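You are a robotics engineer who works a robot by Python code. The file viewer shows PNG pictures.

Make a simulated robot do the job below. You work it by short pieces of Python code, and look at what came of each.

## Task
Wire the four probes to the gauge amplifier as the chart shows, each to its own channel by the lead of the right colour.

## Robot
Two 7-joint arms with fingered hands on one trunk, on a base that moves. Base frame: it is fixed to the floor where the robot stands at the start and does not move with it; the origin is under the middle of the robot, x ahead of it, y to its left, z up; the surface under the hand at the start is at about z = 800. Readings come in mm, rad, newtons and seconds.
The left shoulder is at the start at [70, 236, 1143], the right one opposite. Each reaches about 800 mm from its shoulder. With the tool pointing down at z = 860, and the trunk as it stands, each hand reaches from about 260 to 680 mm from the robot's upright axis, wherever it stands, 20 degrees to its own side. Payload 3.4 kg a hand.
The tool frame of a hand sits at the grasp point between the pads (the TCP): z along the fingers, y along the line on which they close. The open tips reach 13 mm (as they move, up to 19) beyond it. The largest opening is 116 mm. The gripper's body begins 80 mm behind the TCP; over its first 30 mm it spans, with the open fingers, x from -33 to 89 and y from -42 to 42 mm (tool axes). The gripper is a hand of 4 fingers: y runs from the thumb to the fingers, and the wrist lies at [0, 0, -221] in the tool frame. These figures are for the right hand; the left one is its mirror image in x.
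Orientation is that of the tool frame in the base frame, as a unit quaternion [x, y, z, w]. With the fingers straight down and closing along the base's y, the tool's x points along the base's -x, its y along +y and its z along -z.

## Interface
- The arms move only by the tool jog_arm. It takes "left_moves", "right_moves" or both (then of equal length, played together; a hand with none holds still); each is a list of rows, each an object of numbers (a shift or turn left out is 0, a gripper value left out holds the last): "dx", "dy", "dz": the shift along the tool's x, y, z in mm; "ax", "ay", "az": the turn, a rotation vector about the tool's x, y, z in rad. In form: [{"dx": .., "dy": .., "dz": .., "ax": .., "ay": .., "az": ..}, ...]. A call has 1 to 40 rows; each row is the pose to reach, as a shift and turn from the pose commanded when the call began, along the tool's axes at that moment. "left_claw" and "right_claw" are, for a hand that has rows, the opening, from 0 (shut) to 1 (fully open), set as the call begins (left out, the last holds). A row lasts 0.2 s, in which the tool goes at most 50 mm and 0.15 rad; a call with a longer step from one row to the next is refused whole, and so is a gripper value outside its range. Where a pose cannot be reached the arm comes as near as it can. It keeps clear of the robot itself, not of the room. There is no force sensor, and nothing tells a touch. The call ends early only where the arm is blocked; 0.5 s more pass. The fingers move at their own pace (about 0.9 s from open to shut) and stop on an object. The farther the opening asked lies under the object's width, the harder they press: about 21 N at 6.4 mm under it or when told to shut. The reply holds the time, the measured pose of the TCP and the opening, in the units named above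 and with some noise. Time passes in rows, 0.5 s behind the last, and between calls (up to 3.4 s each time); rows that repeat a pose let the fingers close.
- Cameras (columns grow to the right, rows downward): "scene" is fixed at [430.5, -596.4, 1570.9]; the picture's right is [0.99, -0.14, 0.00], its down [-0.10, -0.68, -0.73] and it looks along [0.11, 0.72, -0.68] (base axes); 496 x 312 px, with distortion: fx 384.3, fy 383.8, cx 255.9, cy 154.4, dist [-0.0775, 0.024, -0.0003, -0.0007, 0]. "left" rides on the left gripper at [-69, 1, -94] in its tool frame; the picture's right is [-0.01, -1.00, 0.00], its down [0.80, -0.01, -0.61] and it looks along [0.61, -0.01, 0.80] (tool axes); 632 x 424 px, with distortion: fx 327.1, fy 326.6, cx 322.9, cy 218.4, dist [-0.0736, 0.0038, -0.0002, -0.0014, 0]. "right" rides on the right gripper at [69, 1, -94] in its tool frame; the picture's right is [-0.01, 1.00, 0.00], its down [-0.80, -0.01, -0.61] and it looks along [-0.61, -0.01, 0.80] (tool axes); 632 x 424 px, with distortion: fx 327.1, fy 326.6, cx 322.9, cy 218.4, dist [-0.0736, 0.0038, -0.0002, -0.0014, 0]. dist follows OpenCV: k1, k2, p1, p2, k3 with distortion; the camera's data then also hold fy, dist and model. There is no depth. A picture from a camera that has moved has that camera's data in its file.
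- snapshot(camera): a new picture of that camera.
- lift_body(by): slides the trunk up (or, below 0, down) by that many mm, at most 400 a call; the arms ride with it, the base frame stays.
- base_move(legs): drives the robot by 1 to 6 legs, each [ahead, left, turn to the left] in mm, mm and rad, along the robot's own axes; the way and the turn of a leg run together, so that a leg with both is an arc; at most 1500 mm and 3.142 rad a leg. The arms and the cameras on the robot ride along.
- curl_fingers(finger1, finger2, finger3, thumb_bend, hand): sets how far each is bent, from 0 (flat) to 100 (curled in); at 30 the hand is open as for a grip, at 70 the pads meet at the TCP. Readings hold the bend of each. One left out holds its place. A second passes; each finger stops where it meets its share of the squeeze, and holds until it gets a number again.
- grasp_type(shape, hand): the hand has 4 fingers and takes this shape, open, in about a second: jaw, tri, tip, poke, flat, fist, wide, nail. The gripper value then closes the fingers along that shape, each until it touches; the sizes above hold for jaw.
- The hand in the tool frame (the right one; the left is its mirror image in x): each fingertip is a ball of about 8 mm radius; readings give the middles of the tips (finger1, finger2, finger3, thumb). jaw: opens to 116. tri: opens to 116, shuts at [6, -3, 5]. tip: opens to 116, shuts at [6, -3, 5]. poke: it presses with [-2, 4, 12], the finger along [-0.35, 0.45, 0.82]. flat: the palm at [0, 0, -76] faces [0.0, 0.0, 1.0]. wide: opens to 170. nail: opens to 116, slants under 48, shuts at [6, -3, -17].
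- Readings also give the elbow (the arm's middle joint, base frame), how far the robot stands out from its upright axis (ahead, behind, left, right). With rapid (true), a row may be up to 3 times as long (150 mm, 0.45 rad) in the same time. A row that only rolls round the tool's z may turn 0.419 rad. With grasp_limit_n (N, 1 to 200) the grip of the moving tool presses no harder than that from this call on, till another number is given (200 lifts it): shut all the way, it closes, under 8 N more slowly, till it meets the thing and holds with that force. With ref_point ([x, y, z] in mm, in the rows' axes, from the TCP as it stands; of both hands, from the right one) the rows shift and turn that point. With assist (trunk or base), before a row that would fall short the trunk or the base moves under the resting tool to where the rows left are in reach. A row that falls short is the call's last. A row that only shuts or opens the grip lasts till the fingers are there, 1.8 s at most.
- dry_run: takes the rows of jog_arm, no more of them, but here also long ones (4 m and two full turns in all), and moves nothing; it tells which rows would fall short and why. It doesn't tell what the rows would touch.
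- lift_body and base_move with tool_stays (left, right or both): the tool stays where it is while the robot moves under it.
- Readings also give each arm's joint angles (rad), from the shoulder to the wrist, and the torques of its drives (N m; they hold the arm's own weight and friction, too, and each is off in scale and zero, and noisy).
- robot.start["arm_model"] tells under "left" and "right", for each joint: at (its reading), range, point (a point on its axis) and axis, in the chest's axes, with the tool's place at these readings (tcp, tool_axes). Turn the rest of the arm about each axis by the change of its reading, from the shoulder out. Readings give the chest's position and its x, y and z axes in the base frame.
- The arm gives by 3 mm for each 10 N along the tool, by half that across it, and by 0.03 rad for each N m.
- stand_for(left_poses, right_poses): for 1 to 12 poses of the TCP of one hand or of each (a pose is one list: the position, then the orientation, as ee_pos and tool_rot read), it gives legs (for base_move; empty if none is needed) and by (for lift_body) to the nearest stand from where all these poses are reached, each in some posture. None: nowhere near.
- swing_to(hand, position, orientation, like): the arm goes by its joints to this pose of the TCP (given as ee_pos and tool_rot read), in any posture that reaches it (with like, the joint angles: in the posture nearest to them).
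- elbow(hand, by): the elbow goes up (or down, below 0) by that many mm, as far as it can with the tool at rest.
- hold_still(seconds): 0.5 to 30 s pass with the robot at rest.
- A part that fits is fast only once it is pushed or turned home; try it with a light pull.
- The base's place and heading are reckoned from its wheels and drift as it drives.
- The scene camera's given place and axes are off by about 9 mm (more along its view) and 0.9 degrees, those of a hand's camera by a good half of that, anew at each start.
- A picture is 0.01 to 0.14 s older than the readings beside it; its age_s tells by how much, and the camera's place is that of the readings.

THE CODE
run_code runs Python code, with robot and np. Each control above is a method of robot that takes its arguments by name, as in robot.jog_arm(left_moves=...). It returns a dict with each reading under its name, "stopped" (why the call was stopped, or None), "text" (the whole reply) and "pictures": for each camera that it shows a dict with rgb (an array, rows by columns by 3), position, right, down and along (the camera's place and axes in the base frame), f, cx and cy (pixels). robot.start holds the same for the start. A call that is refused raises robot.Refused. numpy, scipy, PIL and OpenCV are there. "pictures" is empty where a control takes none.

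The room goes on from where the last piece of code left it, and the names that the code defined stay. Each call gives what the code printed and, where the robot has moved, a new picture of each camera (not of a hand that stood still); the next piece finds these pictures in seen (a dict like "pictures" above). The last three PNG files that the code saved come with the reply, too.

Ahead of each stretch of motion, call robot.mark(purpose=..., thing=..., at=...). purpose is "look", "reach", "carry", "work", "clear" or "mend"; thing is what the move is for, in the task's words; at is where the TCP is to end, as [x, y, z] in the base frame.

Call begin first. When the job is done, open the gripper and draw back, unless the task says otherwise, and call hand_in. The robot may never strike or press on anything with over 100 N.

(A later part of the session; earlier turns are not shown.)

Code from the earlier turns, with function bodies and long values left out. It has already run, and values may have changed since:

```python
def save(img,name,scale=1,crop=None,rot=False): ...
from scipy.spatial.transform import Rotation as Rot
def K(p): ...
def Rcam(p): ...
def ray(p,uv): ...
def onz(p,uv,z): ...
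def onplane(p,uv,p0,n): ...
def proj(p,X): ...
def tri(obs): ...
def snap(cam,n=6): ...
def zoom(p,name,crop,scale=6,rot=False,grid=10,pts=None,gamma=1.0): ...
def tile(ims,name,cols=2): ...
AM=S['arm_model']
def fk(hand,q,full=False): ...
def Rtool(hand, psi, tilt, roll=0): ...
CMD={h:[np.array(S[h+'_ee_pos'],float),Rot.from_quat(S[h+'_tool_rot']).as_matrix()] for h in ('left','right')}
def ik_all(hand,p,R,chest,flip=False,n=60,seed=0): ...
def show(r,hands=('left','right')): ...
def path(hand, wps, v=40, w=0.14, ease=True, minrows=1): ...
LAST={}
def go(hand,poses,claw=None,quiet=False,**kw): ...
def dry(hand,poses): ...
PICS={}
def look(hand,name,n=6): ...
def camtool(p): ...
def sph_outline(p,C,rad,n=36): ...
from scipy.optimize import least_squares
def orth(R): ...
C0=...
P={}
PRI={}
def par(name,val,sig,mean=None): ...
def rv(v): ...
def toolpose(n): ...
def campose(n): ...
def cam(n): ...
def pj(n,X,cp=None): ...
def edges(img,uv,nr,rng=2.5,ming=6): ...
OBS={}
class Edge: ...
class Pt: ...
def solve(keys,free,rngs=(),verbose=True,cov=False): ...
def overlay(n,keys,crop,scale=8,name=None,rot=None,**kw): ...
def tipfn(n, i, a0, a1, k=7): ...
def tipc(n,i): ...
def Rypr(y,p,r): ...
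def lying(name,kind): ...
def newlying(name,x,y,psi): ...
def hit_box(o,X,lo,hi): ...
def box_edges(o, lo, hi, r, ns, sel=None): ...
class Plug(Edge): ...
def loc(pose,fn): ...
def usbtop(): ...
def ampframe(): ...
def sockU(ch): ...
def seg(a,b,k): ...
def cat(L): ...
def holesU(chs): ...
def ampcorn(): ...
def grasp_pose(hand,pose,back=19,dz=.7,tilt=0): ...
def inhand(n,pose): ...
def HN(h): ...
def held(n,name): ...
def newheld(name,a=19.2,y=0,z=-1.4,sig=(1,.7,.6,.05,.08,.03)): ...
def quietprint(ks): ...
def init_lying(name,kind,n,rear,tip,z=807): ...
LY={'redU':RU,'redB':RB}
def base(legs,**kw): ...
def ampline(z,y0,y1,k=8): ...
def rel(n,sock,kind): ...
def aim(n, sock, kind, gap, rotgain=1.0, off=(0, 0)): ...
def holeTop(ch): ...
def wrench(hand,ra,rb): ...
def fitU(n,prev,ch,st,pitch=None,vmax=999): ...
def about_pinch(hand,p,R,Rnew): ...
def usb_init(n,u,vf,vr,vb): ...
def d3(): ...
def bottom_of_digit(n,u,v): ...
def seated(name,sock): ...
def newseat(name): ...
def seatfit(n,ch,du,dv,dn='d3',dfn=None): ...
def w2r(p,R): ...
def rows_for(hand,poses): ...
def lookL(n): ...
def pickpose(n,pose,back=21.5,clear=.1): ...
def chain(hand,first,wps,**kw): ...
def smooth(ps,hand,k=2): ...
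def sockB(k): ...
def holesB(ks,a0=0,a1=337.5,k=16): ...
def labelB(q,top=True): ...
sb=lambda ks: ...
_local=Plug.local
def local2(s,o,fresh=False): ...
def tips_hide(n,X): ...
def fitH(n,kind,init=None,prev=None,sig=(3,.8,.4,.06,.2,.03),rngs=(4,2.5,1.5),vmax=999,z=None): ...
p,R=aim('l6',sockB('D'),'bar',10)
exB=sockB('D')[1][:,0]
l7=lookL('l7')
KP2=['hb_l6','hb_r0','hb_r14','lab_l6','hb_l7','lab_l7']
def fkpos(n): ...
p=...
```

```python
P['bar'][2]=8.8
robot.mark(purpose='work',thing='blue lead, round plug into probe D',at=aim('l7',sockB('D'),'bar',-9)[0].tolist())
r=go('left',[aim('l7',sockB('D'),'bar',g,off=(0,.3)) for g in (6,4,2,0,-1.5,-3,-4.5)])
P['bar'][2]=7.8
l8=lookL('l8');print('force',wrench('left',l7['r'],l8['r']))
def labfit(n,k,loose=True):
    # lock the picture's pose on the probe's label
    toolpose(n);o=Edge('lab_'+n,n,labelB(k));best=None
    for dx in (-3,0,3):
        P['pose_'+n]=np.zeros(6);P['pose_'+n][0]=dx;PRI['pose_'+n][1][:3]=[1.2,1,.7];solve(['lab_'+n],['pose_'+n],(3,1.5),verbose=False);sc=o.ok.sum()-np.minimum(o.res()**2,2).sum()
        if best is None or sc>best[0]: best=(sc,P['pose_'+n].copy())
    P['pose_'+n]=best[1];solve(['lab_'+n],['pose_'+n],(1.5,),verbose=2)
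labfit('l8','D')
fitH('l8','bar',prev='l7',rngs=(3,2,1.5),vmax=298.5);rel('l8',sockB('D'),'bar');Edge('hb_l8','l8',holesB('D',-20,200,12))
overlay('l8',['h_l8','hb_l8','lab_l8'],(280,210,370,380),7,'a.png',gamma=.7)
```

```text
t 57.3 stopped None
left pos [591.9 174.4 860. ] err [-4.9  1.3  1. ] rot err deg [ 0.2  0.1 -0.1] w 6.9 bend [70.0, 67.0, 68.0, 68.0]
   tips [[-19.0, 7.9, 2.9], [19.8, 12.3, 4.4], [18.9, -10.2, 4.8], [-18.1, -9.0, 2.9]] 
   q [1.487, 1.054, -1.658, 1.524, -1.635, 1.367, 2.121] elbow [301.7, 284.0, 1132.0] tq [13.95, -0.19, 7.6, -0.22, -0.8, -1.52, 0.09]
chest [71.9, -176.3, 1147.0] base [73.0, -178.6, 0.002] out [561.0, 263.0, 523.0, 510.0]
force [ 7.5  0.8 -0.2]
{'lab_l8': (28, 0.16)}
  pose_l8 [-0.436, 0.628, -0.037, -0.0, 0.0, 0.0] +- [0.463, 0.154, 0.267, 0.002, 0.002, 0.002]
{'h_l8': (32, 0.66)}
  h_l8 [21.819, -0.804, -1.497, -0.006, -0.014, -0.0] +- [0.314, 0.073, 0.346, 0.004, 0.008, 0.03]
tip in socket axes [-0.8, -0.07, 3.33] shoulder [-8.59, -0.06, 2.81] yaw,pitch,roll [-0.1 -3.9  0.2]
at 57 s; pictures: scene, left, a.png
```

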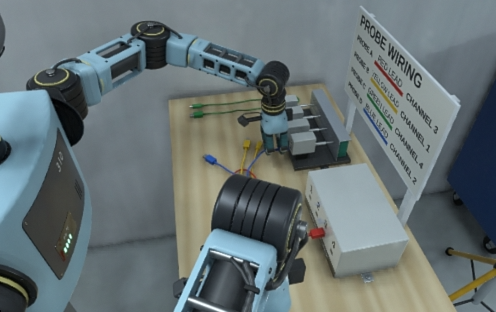

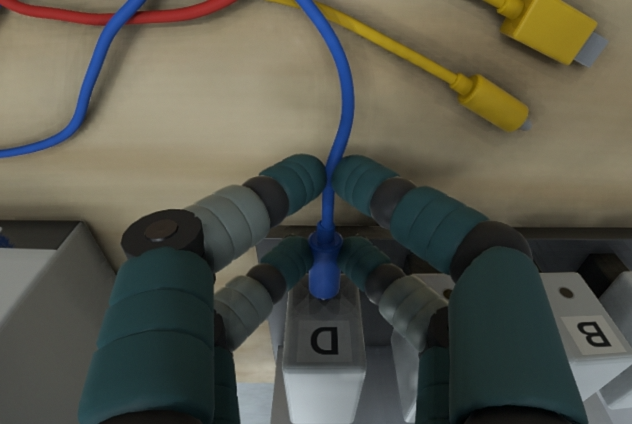

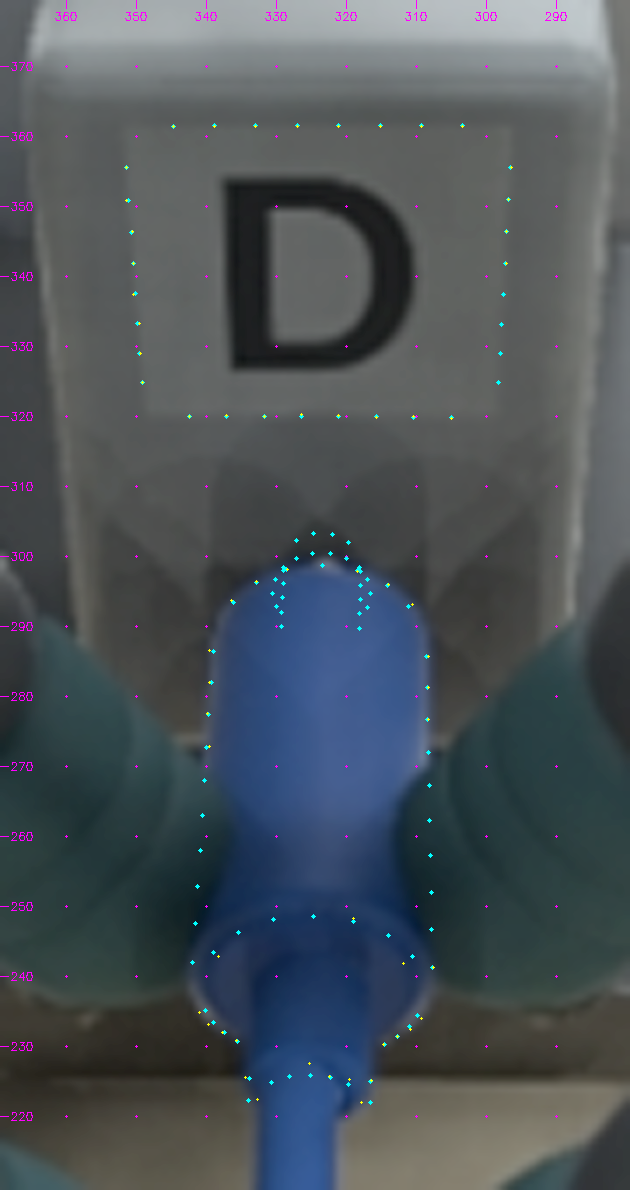

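```python
l8b=snap('left',30)
def stretch(p,crop,scale,lo=None,hi=None,pts=None):
    x0,y0,x1,y1=crop;im=p['rgb'].astype(float);sub=im[y0:y1,x0:x1];lo=np.percentile(sub,.2) if lo is None else lo;hi=np.percentile(sub,99.5) if hi is None else hi
    return zoom((np.clip((im-lo)/(hi-lo),0,1)*255).astype(np.uint8),None,crop,scale,rot=True,grid=5,pts=pts)
tile([stretch(l7,(303,285,343,325),18),stretch(l8b,(303,285,343,325),18,hi=70)],'a.png')
zoom(snap('scene',20),'b.png',(255,120,315,170),18,grid=0)
```

```text
at 57 s; pictures: a.png, b.png
```

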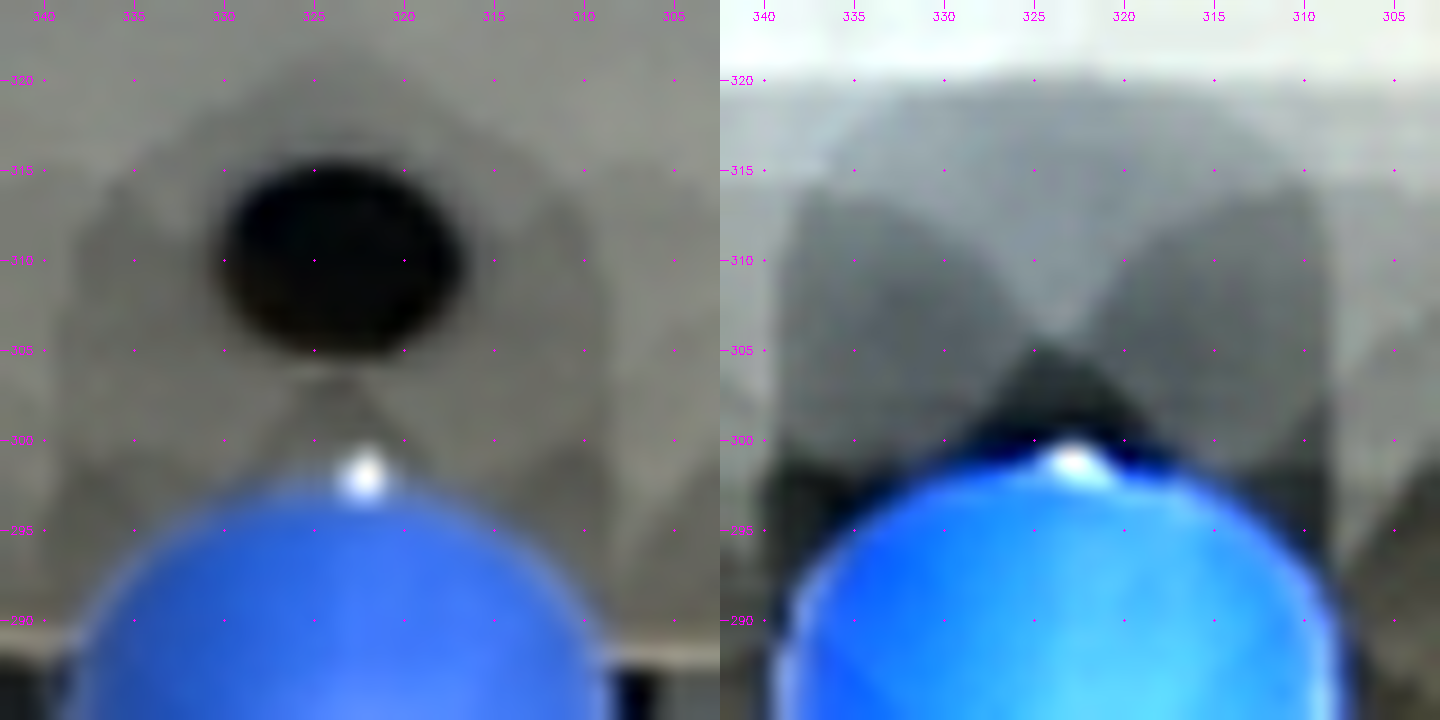

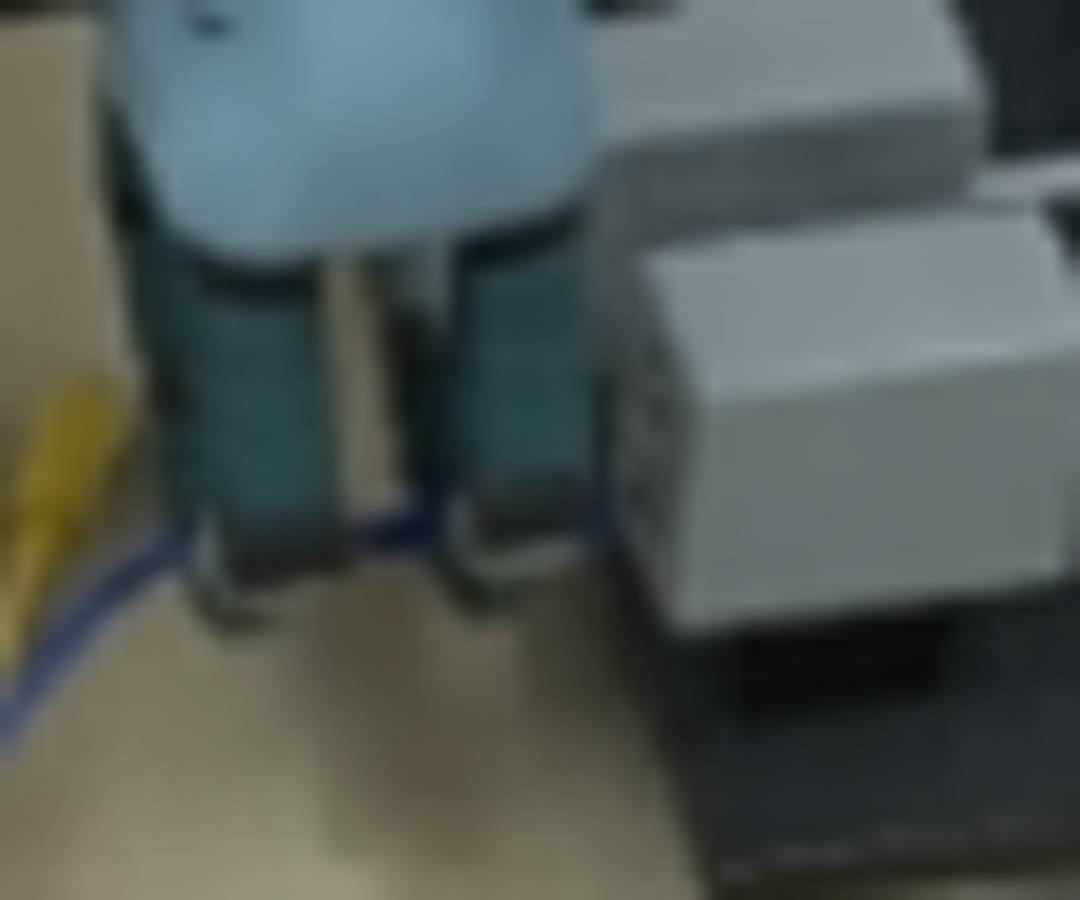

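```python
PRI['prb'][0][2]=856.0;PRI['prb'][1][2]=.15
solve(KP2+['lab_l8'],['prb','prbd','lab','pose_l6','pose_l7','pose_l8','pose_r0','pose_r14'],(1.5,),verbose=2)
rel('l7',sockB('D'),'bar');rel('l8',sockB('D'),'bar')
p,R=CMD['left'];up=np.array([0,0,1.8])
r=go('left',[(p+up*.7-exB*.3,R)]+[(p+up+exB*d,R) for d in (1.5,4,6.5,9,11)])
l9=lookL('l9');print('force',wrench('left',l7['r'],l9['r']))
labfit('l9','D')
fitH('l9','bar',prev='l8',rngs=(5,3,1.5),vmax=298.5);rel('l9',sockB('D'),'bar');Edge('hb_l9','l9',holesB('D',-20,200,12))
overlay('l9',['h_l9','hb_l9','lab_l9'],(280,200,370,370),7,'a.png',gamma=.7)
```

```text
{'hb_l6': (48, 0.08), 'hb_r0': (32, 0.43), 'hb_r14': (16, 0.13), 'lab_l6': (32, 0.08), 'hb_l7': (12, 0.13), 'lab_l7': (31, 0.13), 'lab_l8': (28, 0.15)}
  prb [630.456, 267.79, 855.908, 0.066] +- [0.603, 0.522, 0.147, 0.003]
  prbd [60.018, 6.553] +- [0.242, 0.082]
  lab [11.023, 13.569, 32.532, -13.5] +- [0.053, 0.105, 0.128, 4.0]
  pose_l6 [-0.141, -0.644, 0.164, 0.0, -0.0, -0.001] +- [0.417, 0.355, 0.341, 0.002, 0.002, 0.002]
  pose_l7 [0.896, 0.143, 0.794, 0.001, -0.001, 0.0] +- [0.405, 0.346, 0.324, 0.002, 0.002, 0.002]
  pose_l8 [-0.457, 0.426, 0.342, -0.0, 0.0, 0.0] +- [0.598, 0.368, 0.381, 0.002, 0.002, 0.002]
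  pose_r0 [-0.34, 0.171, -0.134, 0.0, 0.003, 0.003] +- [0.475, 0.478, 0.48, 0.001, 0.002, 0.002]
  pose_r14 [-0.331, 0.228, 0.021, 0.001, 0.002, 0.004] +- [0.473, 0.481, 0.475, 0.001, 0.002, 0.002]
tip in socket axes [-5.91, -0.25, -3.23] shoulder [-13.71, -0.29, -3.15] yaw,pitch,roll [ 0.3  0.6 -0.1]
tip in socket axes [2.06, 0.0, 1.24] shoulder [-5.72, 0.01, 0.71] yaw,pitch,roll [-0.  -3.9  0.2]
t 58.8 stopped None
left pos [597.7 175.3 860.8] err [-10.1   1.5  -0. ] rot err deg [ 0.2  0.5 -0.2] w 6.9 bend [70.0, 67.0, 68.0, 68.0]
   tips [[-19.0, 7.9, 2.9], [19.8, 12.3, 4.4], [18.9, -10.2, 4.8], [-18.1, -9.0, 2.9]] 
   q [1.485, 1.016, -1.655, 1.464, -1.625, 1.377, 2.096] elbow [306.2, 277.3, 1134.1] tq [18.0, -1.14, 10.74, -2.0, -2.25, -4.12, 0.07]
chest [69.5, -175.8, 1147.3] base [73.0, -178.6, 0.002] out [568.0, 263.0, 517.0, 509.0]
force [20.9  1.8  0.2]
{'lab_l9': (28, 0.15)}
  pose_l9 [0.668, 0.069, 0.788, 0.0, -0.0, 0.0] +- [0.402, 0.124, 0.265, 0.002, 0.002, 0.002]
{'h_l9': (33, 0.5)}
  h_l9 [20.74, -0.722, -1.447, -0.011, 0.02, 0.0] +- [0.341, 0.07, 0.338, 0.004, 0.007, 0.03]
tip in socket axes [7.89, -0.08, 1.12] shoulder [0.09, -0.01, 0.92] yaw,pitch,roll [-0.5 -1.5  0.2]
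at 59 s; pictures: scene, left, a.png
```

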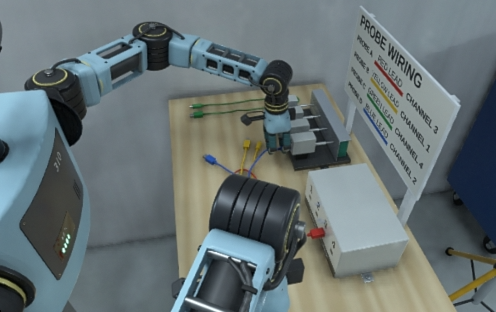

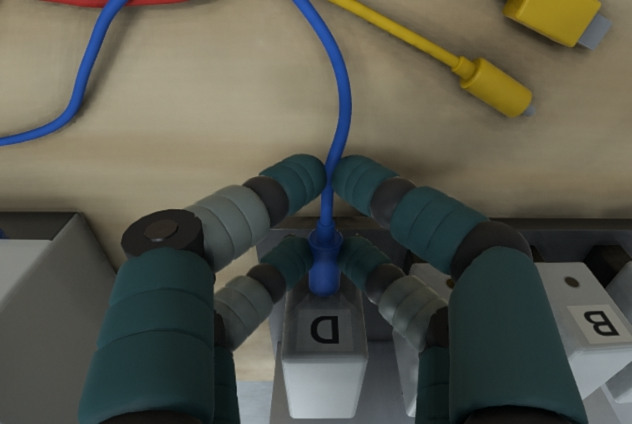

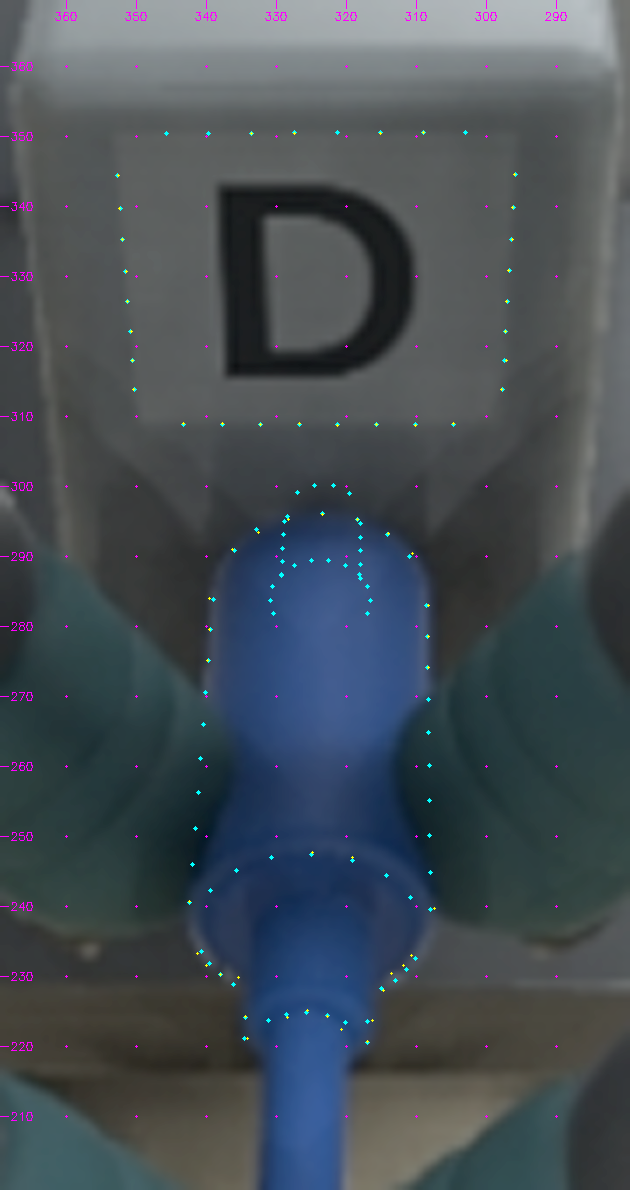

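```python
p,R=CMD['left']
robot.mark(purpose='work',thing='light pull on the blue round plug',at=(p-exB*11).tolist())
r=go('left',[(p-exB*d,R) for d in (4,7.5,9.5,11)])
l10=lookL('l10');print('force',wrench('left',l7['r'],l10['r']))
labfit('l10','D')
fitH('l10','bar',prev='l9',rngs=(3,1.5),vmax=298.5);rel('l10',sockB('D'),'bar')
def seatB(n,k):
    newseat('s_'+n);o=Plug('s_'+n,n,'bar',seated('s_'+n,lambda:sockB(k)));o.more=True
    vm=pj(n,sockB(k)[0]+[0,0,7.5])[0,1];o.mask=lambda uv:uv[:,1]<vm;solve(['s_'+n],['s_'+n],(3,1.5))
seatB('l9','D');seatB('l10','D')
overlay('l10',['s_l10','lab_l10'],(280,200,370,370),7,'a.png',gamma=.7)
```

```text
t 59.9 stopped None
left pos [597.2 174.5 861.2] err [0.4 1.4 0.4] rot err deg [ 0.1 -0.  -0.1] w 6.8 bend [70.0, 67.0, 68.0, 68.0]
   tips [[-19.0, 7.9, 2.9], [19.8, 12.3, 4.4], [18.9, -10.2, 4.8], [-18.1, -9.0, 2.9]] 
   q [1.487, 1.049, -1.651, 1.517, -1.637, 1.37, 2.119] elbow [301.7, 282.5, 1131.7] tq [11.23, 0.97, 5.28, 1.92, 0.46, 0.41, 0.12]
chest [75.1, -175.0, 1147.1] base [73.4, -178.6, 0.0] out [565.0, 263.0, 523.0, 509.0]
force [-3.1 -0.4  0.4]
{'lab_l10': (27, 0.11)}
  pose_l10 [-0.037, 0.619, 0.353, 0.0, -0.0, 0.0] +- [0.415, 0.127, 0.273, 0.002, 0.002, 0.002]
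{'h_l10': (34, 0.54)}
  h_l10 [21.48, -0.722, -1.505, -0.007, 0.021, 0.0] +- [0.339, 0.071, 0.342, 0.004, 0.007, 0.03]
tip in socket axes [7.46, -0.05, 1.48] shoulder [-0.34, -0.03, 1.22] yaw,pitch,roll [-0.1 -1.9  0.1]
{'s_l9': (30, 0.6)}
  s_l9 [1.422, 0.042, -0.051, -0.003, 0.041, -0.0] +- [0.24, 0.107, 0.145, 0.004, 0.006, 0.02]
{'s_l10': (34, 0.55)}
  s_l10 [-1.183, 0.007, 0.076, -0.001, -0.05, -0.0] +- [0.269, 0.099, 0.144, 0.004, 0.007, 0.02]
at 60 s; pictures: scene, right, a.png
```

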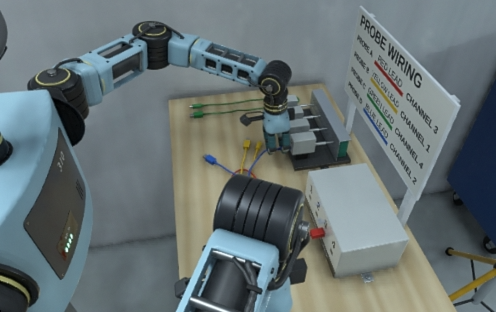

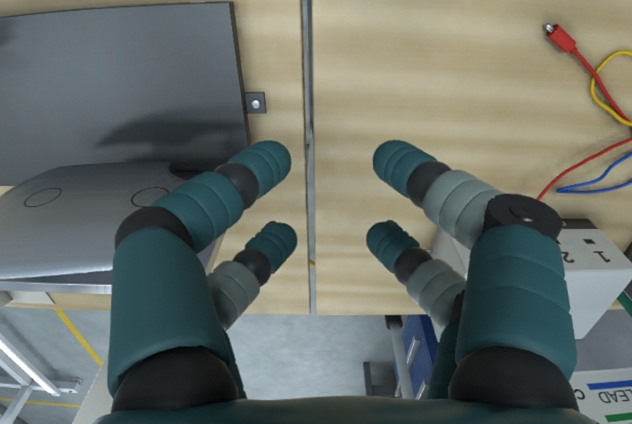

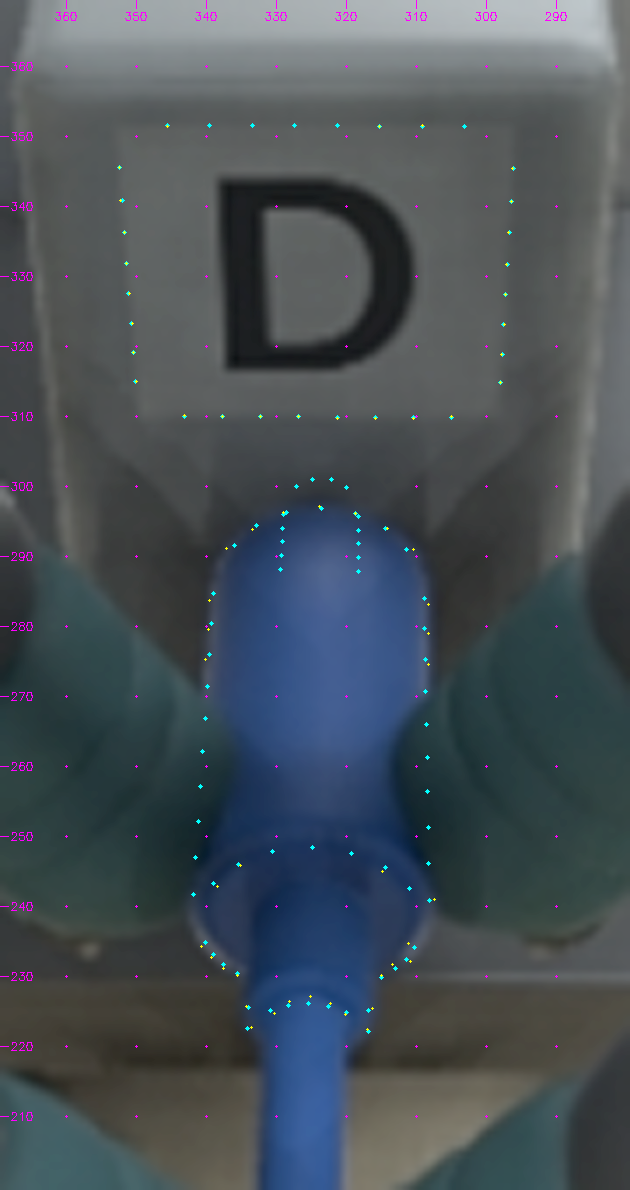

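```python
for k,kind in (('yelB','bar'),('yelU','usb')):
    v=P[k+'2'];newlying(k+'3',v[0],v[1],np.degrees(v[2]));LY[k]=lying(k+'3',kind)
    for n in ('l7','l10'): Plug(k+n,n,kind,LY[k])
    solve([k+'l7',k+'l10'],[k+'3'],(8,4,2,1.5))
overlay('l10',['yelBl10','yelUl10'],(0,0,632,260),2.4,'a.png',grid=0)
pyu,Ryu=w2r(*grasp_pose('left',LY['yelU'],back=22,dz=-.3));pyb,Ryb=w2r(*grasp_pose('left',LY['yelB'],back=22,dz=-.3))
chest=np.array([74.,-176,1147])
def ik_sw(hand,p,R,ez,q0):
    rg=np.array(AM[hand]['range'])
    def f(x):
        pp,RR,Pj,_=fk(hand,x,True);return np.r_[pp+chest-p,300*Rot.from_matrix(RR@R.T).as_rotvec(),.2*(Pj[3][2]+chest[2]-ez)]
    r=least_squares(f,q0);return r.x,fk(hand,r.x,True)[2][3]+chest
qnow=np.array(LAST['r']['left_joint angles'])
for nm,p,R in (('usb+45',pyu+[0,0,45],Ryu),('usb',pyu,Ryu),('bar',pyb,Ryb)):
    for ez in (1080,1030,1000,970,940):
        q,el=ik_sw('left',p,R,ez,np.array([.8,1,-.7,1.7,-2,1.7,2.9]));print(nm,np.round(q,2).tolist(),el)
```

```text
{'yelBl7': (40, 0.54), 'yelBl10': (41, 0.51)}
  yelB3 [563.383, 262.541, 1.192, 0.144, -0.029, -0.0] +- [0.065, 0.099, 0.003, 0.098, 0.005, 0.004]
{'yelUl7': (54, 0.49), 'yelUl10': (39, 0.44)}
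  yelU3 [527.728, 273.511, 1.321, 0.09, -0.028, -0.004] +- [0.037, 0.091, 0.002, 0.096, 0.004, 0.003]
usb+45 [0.7, 1.24, -0.74, 1.71, -1.82, 1.59, 3.25] [ 225.2  312.6 1080. ]
usb+45 [0.43, 1.06, -0.33, 1.71, -2.01, 1.77, 3.18] [ 224.8  293.8 1030. ]
usb+45 [0.37, 0.92, -0.17, 1.71, -2.16, 1.89, 3.12] [ 228.  275. 1000.]
usb+45 [0.34, 0.76, -0.02, 1.71, -2.34, 2.0, 3.02] [235.1 247.6 970. ]
usb+45 [0.36, 0.54, 0.14, 1.71, -2.62, 2.13, 2.84] [249.6 204.  940. ]
usb [0.76, 1.25, -0.95, 1.66, -1.82, 1.44, 3.25] [ 228.6  311.5 1080. ]
usb [0.42, 1.08, -0.45, 1.66, -2.01, 1.63, 3.18] [ 221.1  295.2 1030. ]
usb [0.32, 0.95, -0.26, 1.66, -2.15, 1.74, 3.12] [ 219.9  278.1 1000. ]
usb [0.28, 0.8, -0.1, 1.66, -2.31, 1.85, 3.03] [222.1 253.6 970. ]
usb [0.28, 0.61, 0.06, 1.66, -2.53, 1.96, 2.89] [229.9 217.  940. ]
bar [0.96, 1.15, -1.13, 1.54, -1.8, 1.44, 3.11] [ 258.4  299.  1080. ]
bar [0.61, 1.01, -0.61, 1.54, -2.03, 1.63, 3.04] [ 251.1  282.7 1030. ]
bar [0.49, 0.89, -0.38, 1.54, -2.18, 1.74, 2.98] [ 250.   264.7 1000. ]
bar [0.42, 0.73, -0.18, 1.54, -2.37, 1.85, 2.88] [252.4 237.9 970. ]
bar [0.41, 0.51, 0.04, 1.54, -2.66, 1.97, 2.71] [261.6 194.1 940. ]
at 60 s; pictures: a.png
```

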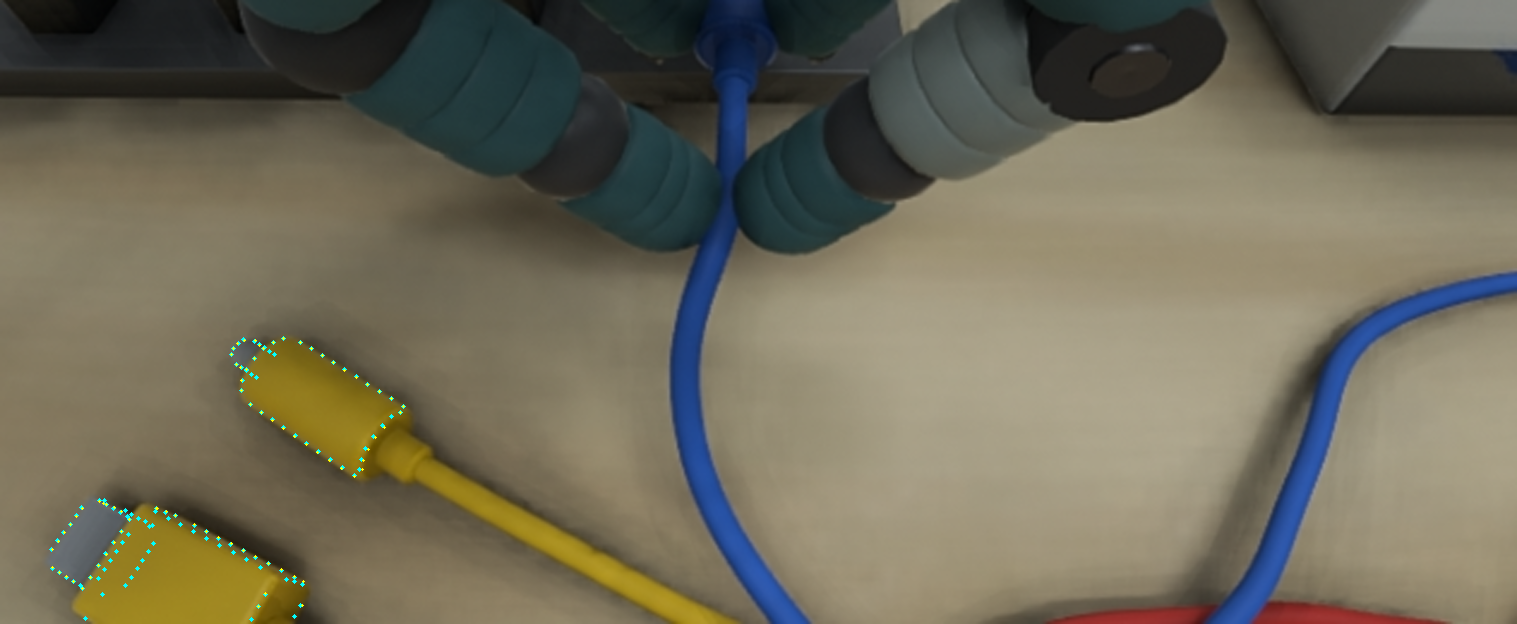

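```python
for dz in (50,100,150):
    chest=np.array([74.,-176,1147+dz])
    for nm,p,R in (('usb+45',pyu+[0,0,45],Ryu),('usb',pyu,Ryu)):
        for j2 in (.8,.6,.45):
            def f(x):
                pp,RR,Pj,_=fk('left',x,True);return np.r_[pp+chest-p,300*Rot.from_matrix(RR@R.T).as_rotvec(),50*(x[1]-j2)]
            q=least_squares(f,np.array([.3,.8,-.1,1.7,-2.3,1.8,2.9])).x;print(dz,nm,np.round(q,2).tolist(),fk('left',q,True)[2][3]+chest)
chest=np.array([74.,-176,1147])
```

```text
50 usb+45 [0.28, 0.8, -0.11, 1.66, -2.31, 1.83, 3.03] [ 221.1  253.8 1019.8]
50 usb+45 [0.27, 0.6, 0.06, 1.66, -2.54, 1.95, 2.89] [228.8 215.7 988.6]
50 usb+45 [0.29, 0.45, 0.18, 1.66, -2.73, 2.02, 2.76] [238.4 183.3 971.8]
50 usb [0.25, 0.8, -0.18, 1.58, -2.32, 1.7, 3.03] [ 215.8  252.4 1015.9]
50 usb [0.22, 0.6, 0.01, 1.58, -2.54, 1.81, 2.89] [219.3 214.5 984. ]
50 usb [0.24, 0.45, 0.14, 1.58, -2.73, 1.88, 2.76] [226.4 182.4 966.5]
100 usb+45 [0.24, 0.8, -0.19, 1.57, -2.32, 1.68, 3.03] [ 215.5  252.2 1065.6]
100 usb+45 [0.22, 0.6, 0.01, 1.57, -2.54, 1.8, 2.88] [ 218.5  214.4 1033.6]
100 usb+45 [0.23, 0.45, 0.14, 1.57, -2.73, 1.87, 2.76] [ 225.4  182.3 1016.1]
100 usb [0.25, 0.8, -0.3, 1.46, -2.31, 1.54, 3.02] [ 216.6  250.1 1063.9]
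100 usb [0.2, 0.6, -0.06, 1.46, -2.54, 1.66, 2.88] [ 215.3  212.8 1031.3]
100 usb [0.21, 0.45, 0.09, 1.46, -2.72, 1.72, 2.76] [ 219.7  181.1 1013.5]
150 usb+45 [0.25, 0.8, -0.31, 1.45, -2.31, 1.52, 3.02] [ 217.1  249.9 1113.8]
150 usb+45 [0.2, 0.6, -0.07, 1.45, -2.54, 1.64, 2.88] [ 215.3  212.6 1081.2]
150 usb+45 [0.21, 0.45, 0.09, 1.45, -2.72, 1.71, 2.76] [ 219.4  181.  1063.3]
150 usb [0.31, 0.8, -0.47, 1.31, -2.27, 1.36, 3.02] [ 225.8  247.  1114.7]
150 usb [0.22, 0.6, -0.16, 1.31, -2.52, 1.49, 2.87] [ 219.1  210.5 1081. ]
150 usb [0.21, 0.45, 0.03, 1.31, -2.71, 1.56, 2.76] [ 220.7  179.5 1063. ]
at 60 s; pictures: none, as the robot has not moved
```

```python
p,R=CMD['left']
robot.mark(purpose='clear',thing='blue lead, round plug',at=(p+[0,0,80]).tolist())
r=go('left',[(p+exB*1.5,R),(p+exB*1.5,R),(p+exB*1+[0,0,4],R)],claw=0.21,quiet=True)
def lift(by):
    z0=LAST['r']['left_ee_pos'][2];r=robot.lift_body(by=by)
    for h in CMD: CMD[h][0]=CMD[h][0]+[0,0,by]
    LAST['r']=r;show(r);return r
r=lift(80)
l11=lookL('l11')
chest=np.array(r['chest position']);q0=np.array(r['left_joint angles'])
def ik_j2(p,R,j2,q0):
    def f(x):
        pp,RR,Pj,_=fk('left',x,True);return np.r_[pp+chest-p,300*Rot.from_matrix(RR@R.T).as_rotvec(),50*(x[1]-j2)]
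    return least_squares(f,np.array(q0)).x
q1=ik_j2(pyu+[0,0,45],Ryu,.55,[.3,.6,0,1.6,-2.5,1.8,2.9]);print(np.round(q1,2).tolist())
def simswing(q0,q1):
    for s in np.linspace(0,1,9):
        pp,RR,Pj,_=fk('left',q0+(q1-q0)*s,True);print(round(s,2),pp+chest,np.round(RR[:,2],2).tolist(),'elbow',Pj[3]+chest)
simswing(q0,q1)
```

```text
t 62.7 stopped None
left pos [596.9 174.4 944.3] err [-0.9  1.3 -0.5] rot err deg [ 0.1  0.1 -0.1] w 25.9 bend [62.0, 62.0, 61.0, 61.0]
   tips [[-18.8, 20.4, 4.0], [19.3, 20.3, 5.8], [19.3, -21.4, 4.1], [-18.1, -21.3, 3.4]] 
   q [1.527, 1.051, -1.688, 1.52, -1.616, 1.37, 2.119] elbow [301.9, 284.8, 1215.9] tq [12.23, 0.88, 6.04, 1.39, 0.1, 0.01, 0.1]
right pos [ 468.3 -373.5 1146.7] err [-1.9  4.9 -3.3] rot err deg [ 0.  -0.1  0. ] w 30.3 bend [60.0, 60.0, 60.0, 59.0]
   tips [[18.9, 21.3, 5.2], [-19.5, 23.1, 3.2], [-19.1, -22.4, 3.3], [18.9, -23.2, 4.0]] 
   q [1.983, 0.977, -1.562, 2.021, 1.932, -1.778, -0.565] elbow [306.2, -623.7, 1296.2] tq [11.31, -2.2, 4.18, -1.34, 0.02, -0.04, -0.03]
chest [74.5, -175.0, 1225.1] base [73.1, -178.6, 0.002] out [565.0, 263.0, 524.0, 509.0]
[0.24, 0.55, 0.08, 1.62, -2.6, 1.89, 2.85]
0.0 [594.2 174.9 947.8] [0.06, 0.01, -1.0] elbow [ 301.4  284.  1215.6]
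0.12 [605.7 145.7 948.6] [0.09, 0.02, -1.0] elbow [ 312.4  273.5 1193.4]
0.25 [614.  122.6 948.8] [0.12, 0.01, -0.99] elbow [ 318.4  263.  1167.9]
0.38 [618.8 109.  947.4] [0.15, -0.0, -0.99] elbow [ 318.7  252.7 1140. ]
0.5 [619.3 108.  942.7] [0.16, -0.01, -0.99] elbow [ 312.7  242.7 1110.9]
0.62 [613.5 121.  932.3] [0.16, -0.02, -0.99] elbow [ 300.3  233.  1081.8]
0.75 [597.9 148.  914.4] [0.14, -0.02, -0.99] elbow [ 281.3  223.7 1053.8]
0.88 [568.1 186.7 888.7] [0.09, -0.01, -1.0] elbow [ 255.9  214.6 1028.4]
1.0 [519.3 233.  857.5] [-0.0, 0.0, -1.0] elbow [ 224.5  205.5 1006.9]
at 63 s; pictures: scene, right, left
```

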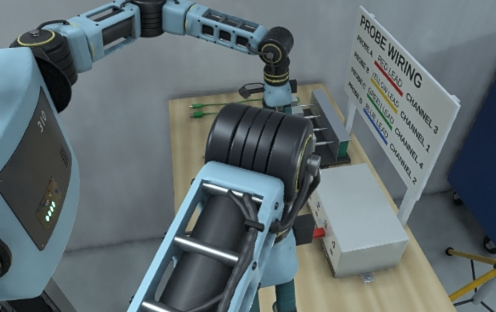

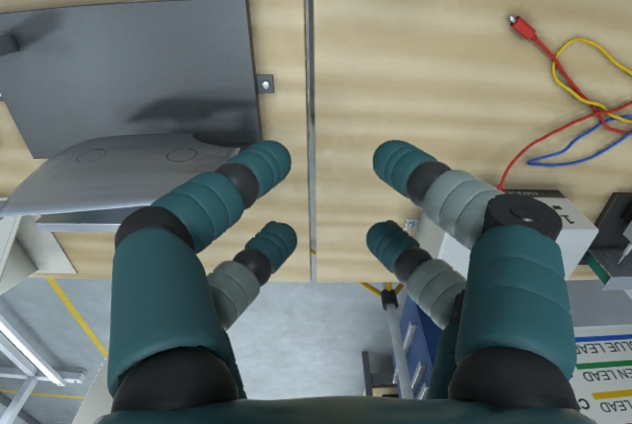

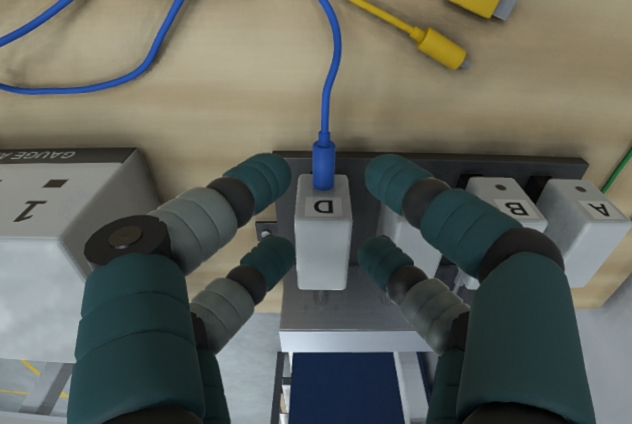

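```python
robot.mark(purpose='reach',thing='yellow lead, flat plug',at=pyu.tolist())
def swing(hand,p,R,like):
    r=robot.swing_to(hand=hand,position=[float(x) for x in p],orientation=[float(x) for x in Rot.from_matrix(R).as_quat()],like=[float(x) for x in like])
    CMD[hand]=[np.array(p,float),R];LAST['r']=r;show(r,[hand]);print(r['text'][:200]);return r
r=swing('left',pyu+[0,0,45],Ryu,q1)
l12=lookL('l12')
for k,kind in (('yelB','bar'),('yelU','usb')): Plug(k+'l12','l12',kind,LY[k])
overlay('l12',['yelBl12','yelUl12'],(200,100,460,310),5,'a.png')
```

```text
t 65.2 stopped None
left pos [520.3 233.4 857.1] err [ 1.   0.4 -0.4] rot err deg [-0.2 -0.2  0.2] w 25.9 bend [62.0, 62.0, 61.0, 61.0]
   tips [[-18.8, 20.4, 4.0], [19.3, 20.3, 5.8], [19.3, -21.4, 4.1], [-18.1, -21.3, 3.4]] 
   q [0.23, 0.569, 0.066, 1.623, -2.574, 1.876, 2.868] elbow [220.5, 208.1, 1011.5] tq [8.32, 5.55, 2.6, 6.01, 0.13, 0.04, 0.1]
chest [75.1, -176.2, 1226.4] base [73.1, -178.6, 0.002] out [512.0, 263.0, 462.0, 510.0]
time_s: 65.2
left_ee_pos: [520.3, 233.4, 857.1]
left_tool_rot: [0.788, 0.615, 0.0, 0.002]
left_gripper_width: 25.9
left_shape: jaw
left_bend: [62.0, 62.0, 61.0, 61.0]
left_fingertips: [[-18.8, 20.4, 4
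at 65 s; pictures: scene, left, a.png
```

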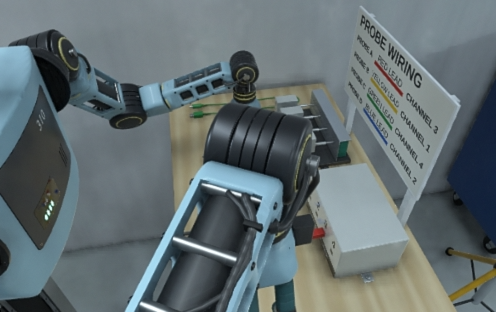

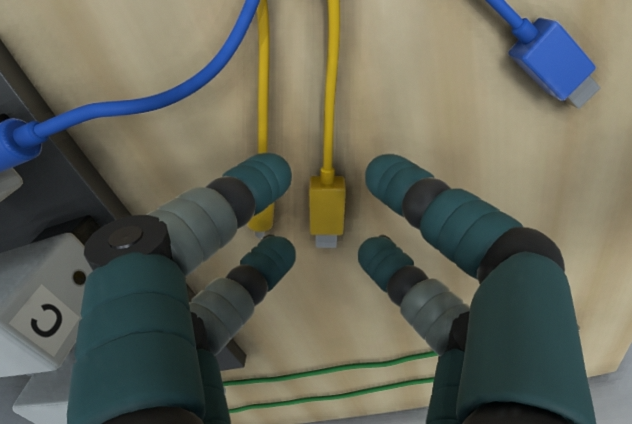

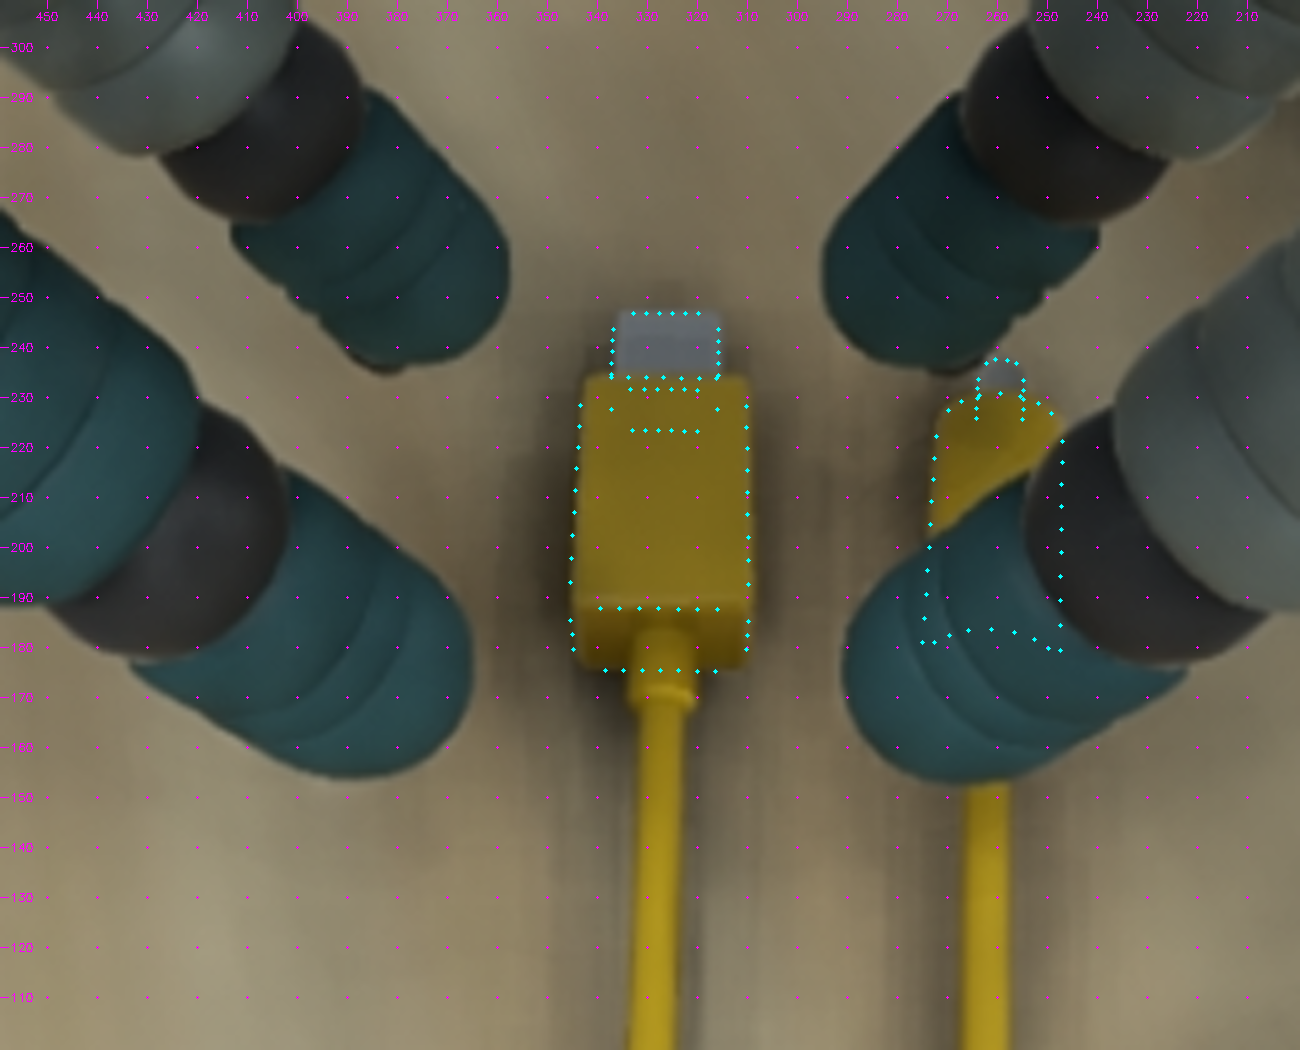

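```python
def refit(k,kind,n,rngs=(3,1.5)):
    t,R=LY[k]();nm=k+'_'+n;newlying(nm,t[0],t[1],np.degrees(np.arctan2(R[1,0],R[0,0])));LY[k]=lying(nm,kind)
    o=Plug(k+n,n,kind,LY[k]);o.more=True;solve([k+n],[nm],rngs,verbose=False);solve([k+n],[nm,'pose_'+n],(1.5,),verbose=2);print(inhand(n,LY[k]))
refit('yelU','usb','l12')
pg,Rg=pickpose('l12',LY['yelU'],back=22.5,clear=.5);print(pg)
s1w,R1=sockU(1);exU=R1[:,0];LU=Rtool('left',np.degrees(P['amp'][3]),0)
pre1=w2r(s1w-exU*(19+22.5+11+30)+[0,0,12],LU)[0]
wp=[([512,215,875],Rtool('left',68,0)),([520,120,895],Rtool('left',38,0)),(pre1+[-15,15,10],Rtool('left',8,0)),(pre1,LU)]
dry('left',[(pg+[0,0,20],Rg),(pg,Rg)]+wp+[(pre1+exU*50-[0,0,6],LU)])
```

```text
{'yelUl12': (63, 0.25)}
  yelU_l12 [527.983, 273.244, 1.322, 0.015, -0.015, -0.0] +- [0.53, 0.584, 0.004, 0.099, 0.005, 0.004]
  pose_l12 [-0.001, 0.001, -0.369, -0.002, 0.001, 0.0] +- [0.5, 0.5, 0.356, 0.002, 0.002, 0.002]
(array([ 40.4,   0.5, -49.9]), array([-0.2, -1.1,  0.2]))
[518.6 231.8 813.8]
every row is in reach
left fingertips at the last pose, as now bent (base frame): [[601.0, -28.0, 858.0], [639.0, -26.0, 857.0], [637.0, 15.0, 857.0], [600.0, 13.0, 858.0]]
at 65 s; pictures: scene
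```

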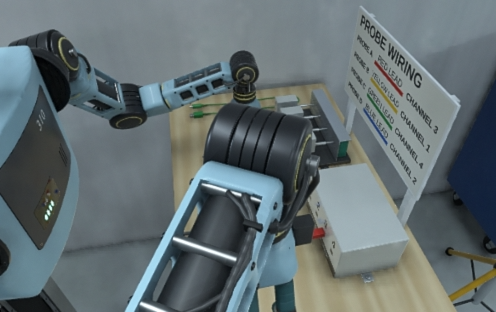

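```python
robot.mark(purpose='reach',thing='yellow lead, flat plug',at=pg.tolist())
r=go('left',[(pg+[0,0,z],Rg) for z in (33,19,8,2,0)])
l13=lookL('l13');o=Plug('yelUl13','l13','usb',LY['yelU']);o.more=True
def posefit(n,key):
    toolpose(n);PRI['pose_'+n][1][:3]=1.2;solve([key],['pose_'+n],(5,2.5,1.5),verbose=2)
posefit('l13','yelUl13');a=inhand('l13',LY['yelU']);print(a)
if abs(a[0][1])<2.5 and -8.2<a[0][2]<-5 and not r['stopped']:
    r=go('left',[(pg,Rg)]*2,claw=0.02)
    l14=lookL('l14');fitH('l14','usb',[a[0][0]-19,-.5,a[0][2]+5,0,0,0])
    overlay('l14',['h_l14'],(250,130,400,320),6,'a.png',gamma=.7)
```

```text
t 66.6 stopped None
left pos [518.1 231.1 815. ] err [-0.5 -0.7  1.2] rot err deg [-0.1 -0.1  0.1] w 25.9 bend [62.0, 62.0, 61.0, 61.0]
   tips [[-18.8, 20.4, 4.0], [19.3, 20.3, 5.8], [19.3, -21.4, 4.1], [-18.1, -21.3, 3.4]] 
   q [0.195, 0.546, 0.033, 1.541, -2.602, 1.756, 2.848] elbow [213.5, 201.5, 1004.5] tq [8.09, 6.28, 2.91, 5.94, 0.17, -0.13, 0.06]
chest [75.2, -176.3, 1226.4] base [73.1, -178.6, 0.002] out [511.0, 263.0, 457.0, 510.0]
{'yelUl13': (60, 0.47)}
  pose_l13 [0.468, 0.194, -1.374, -0.0, 0.001, 0.0] +- [0.085, 0.274, 0.297, 0.002, 0.002, 0.002]
(array([42.7, -0.6, -7. ]), array([ 0.1, -0.9,  0. ]))
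t 68.6 stopped None
left pos [518.1 231.2 815. ] err [-0.5 -0.6  1.2] rot err deg [-0.2 -0.1  0.1] w 8.4 bend [70.0, 66.0, 66.0, 69.0]
   tips [[-19.0, 7.2, 3.5], [19.2, 14.3, 4.1], [19.3, -14.3, 4.1], [-17.7, -8.8, 2.1]] 
   q [0.195, 0.546, 0.033, 1.541, -2.602, 1.756, 2.848] elbow [213.5, 201.5, 1004.5] tq [8.61, 5.88, 2.62, 5.84, 0.16, -0.03, 0.09]
chest [75.3, -176.3, 1226.4] base [73.1, -178.6, 0.002] out [507.0, 263.0, 457.0, 510.0]
{'h_l14': (51, 0.42)}
  h_l14 [23.669, -0.57, -1.734, 0.004, 0.006, -0.004] +- [0.316, 0.053, 0.314, 0.003, 0.004, 0.013]
at 69 s; pictures: scene, left, a.png
```

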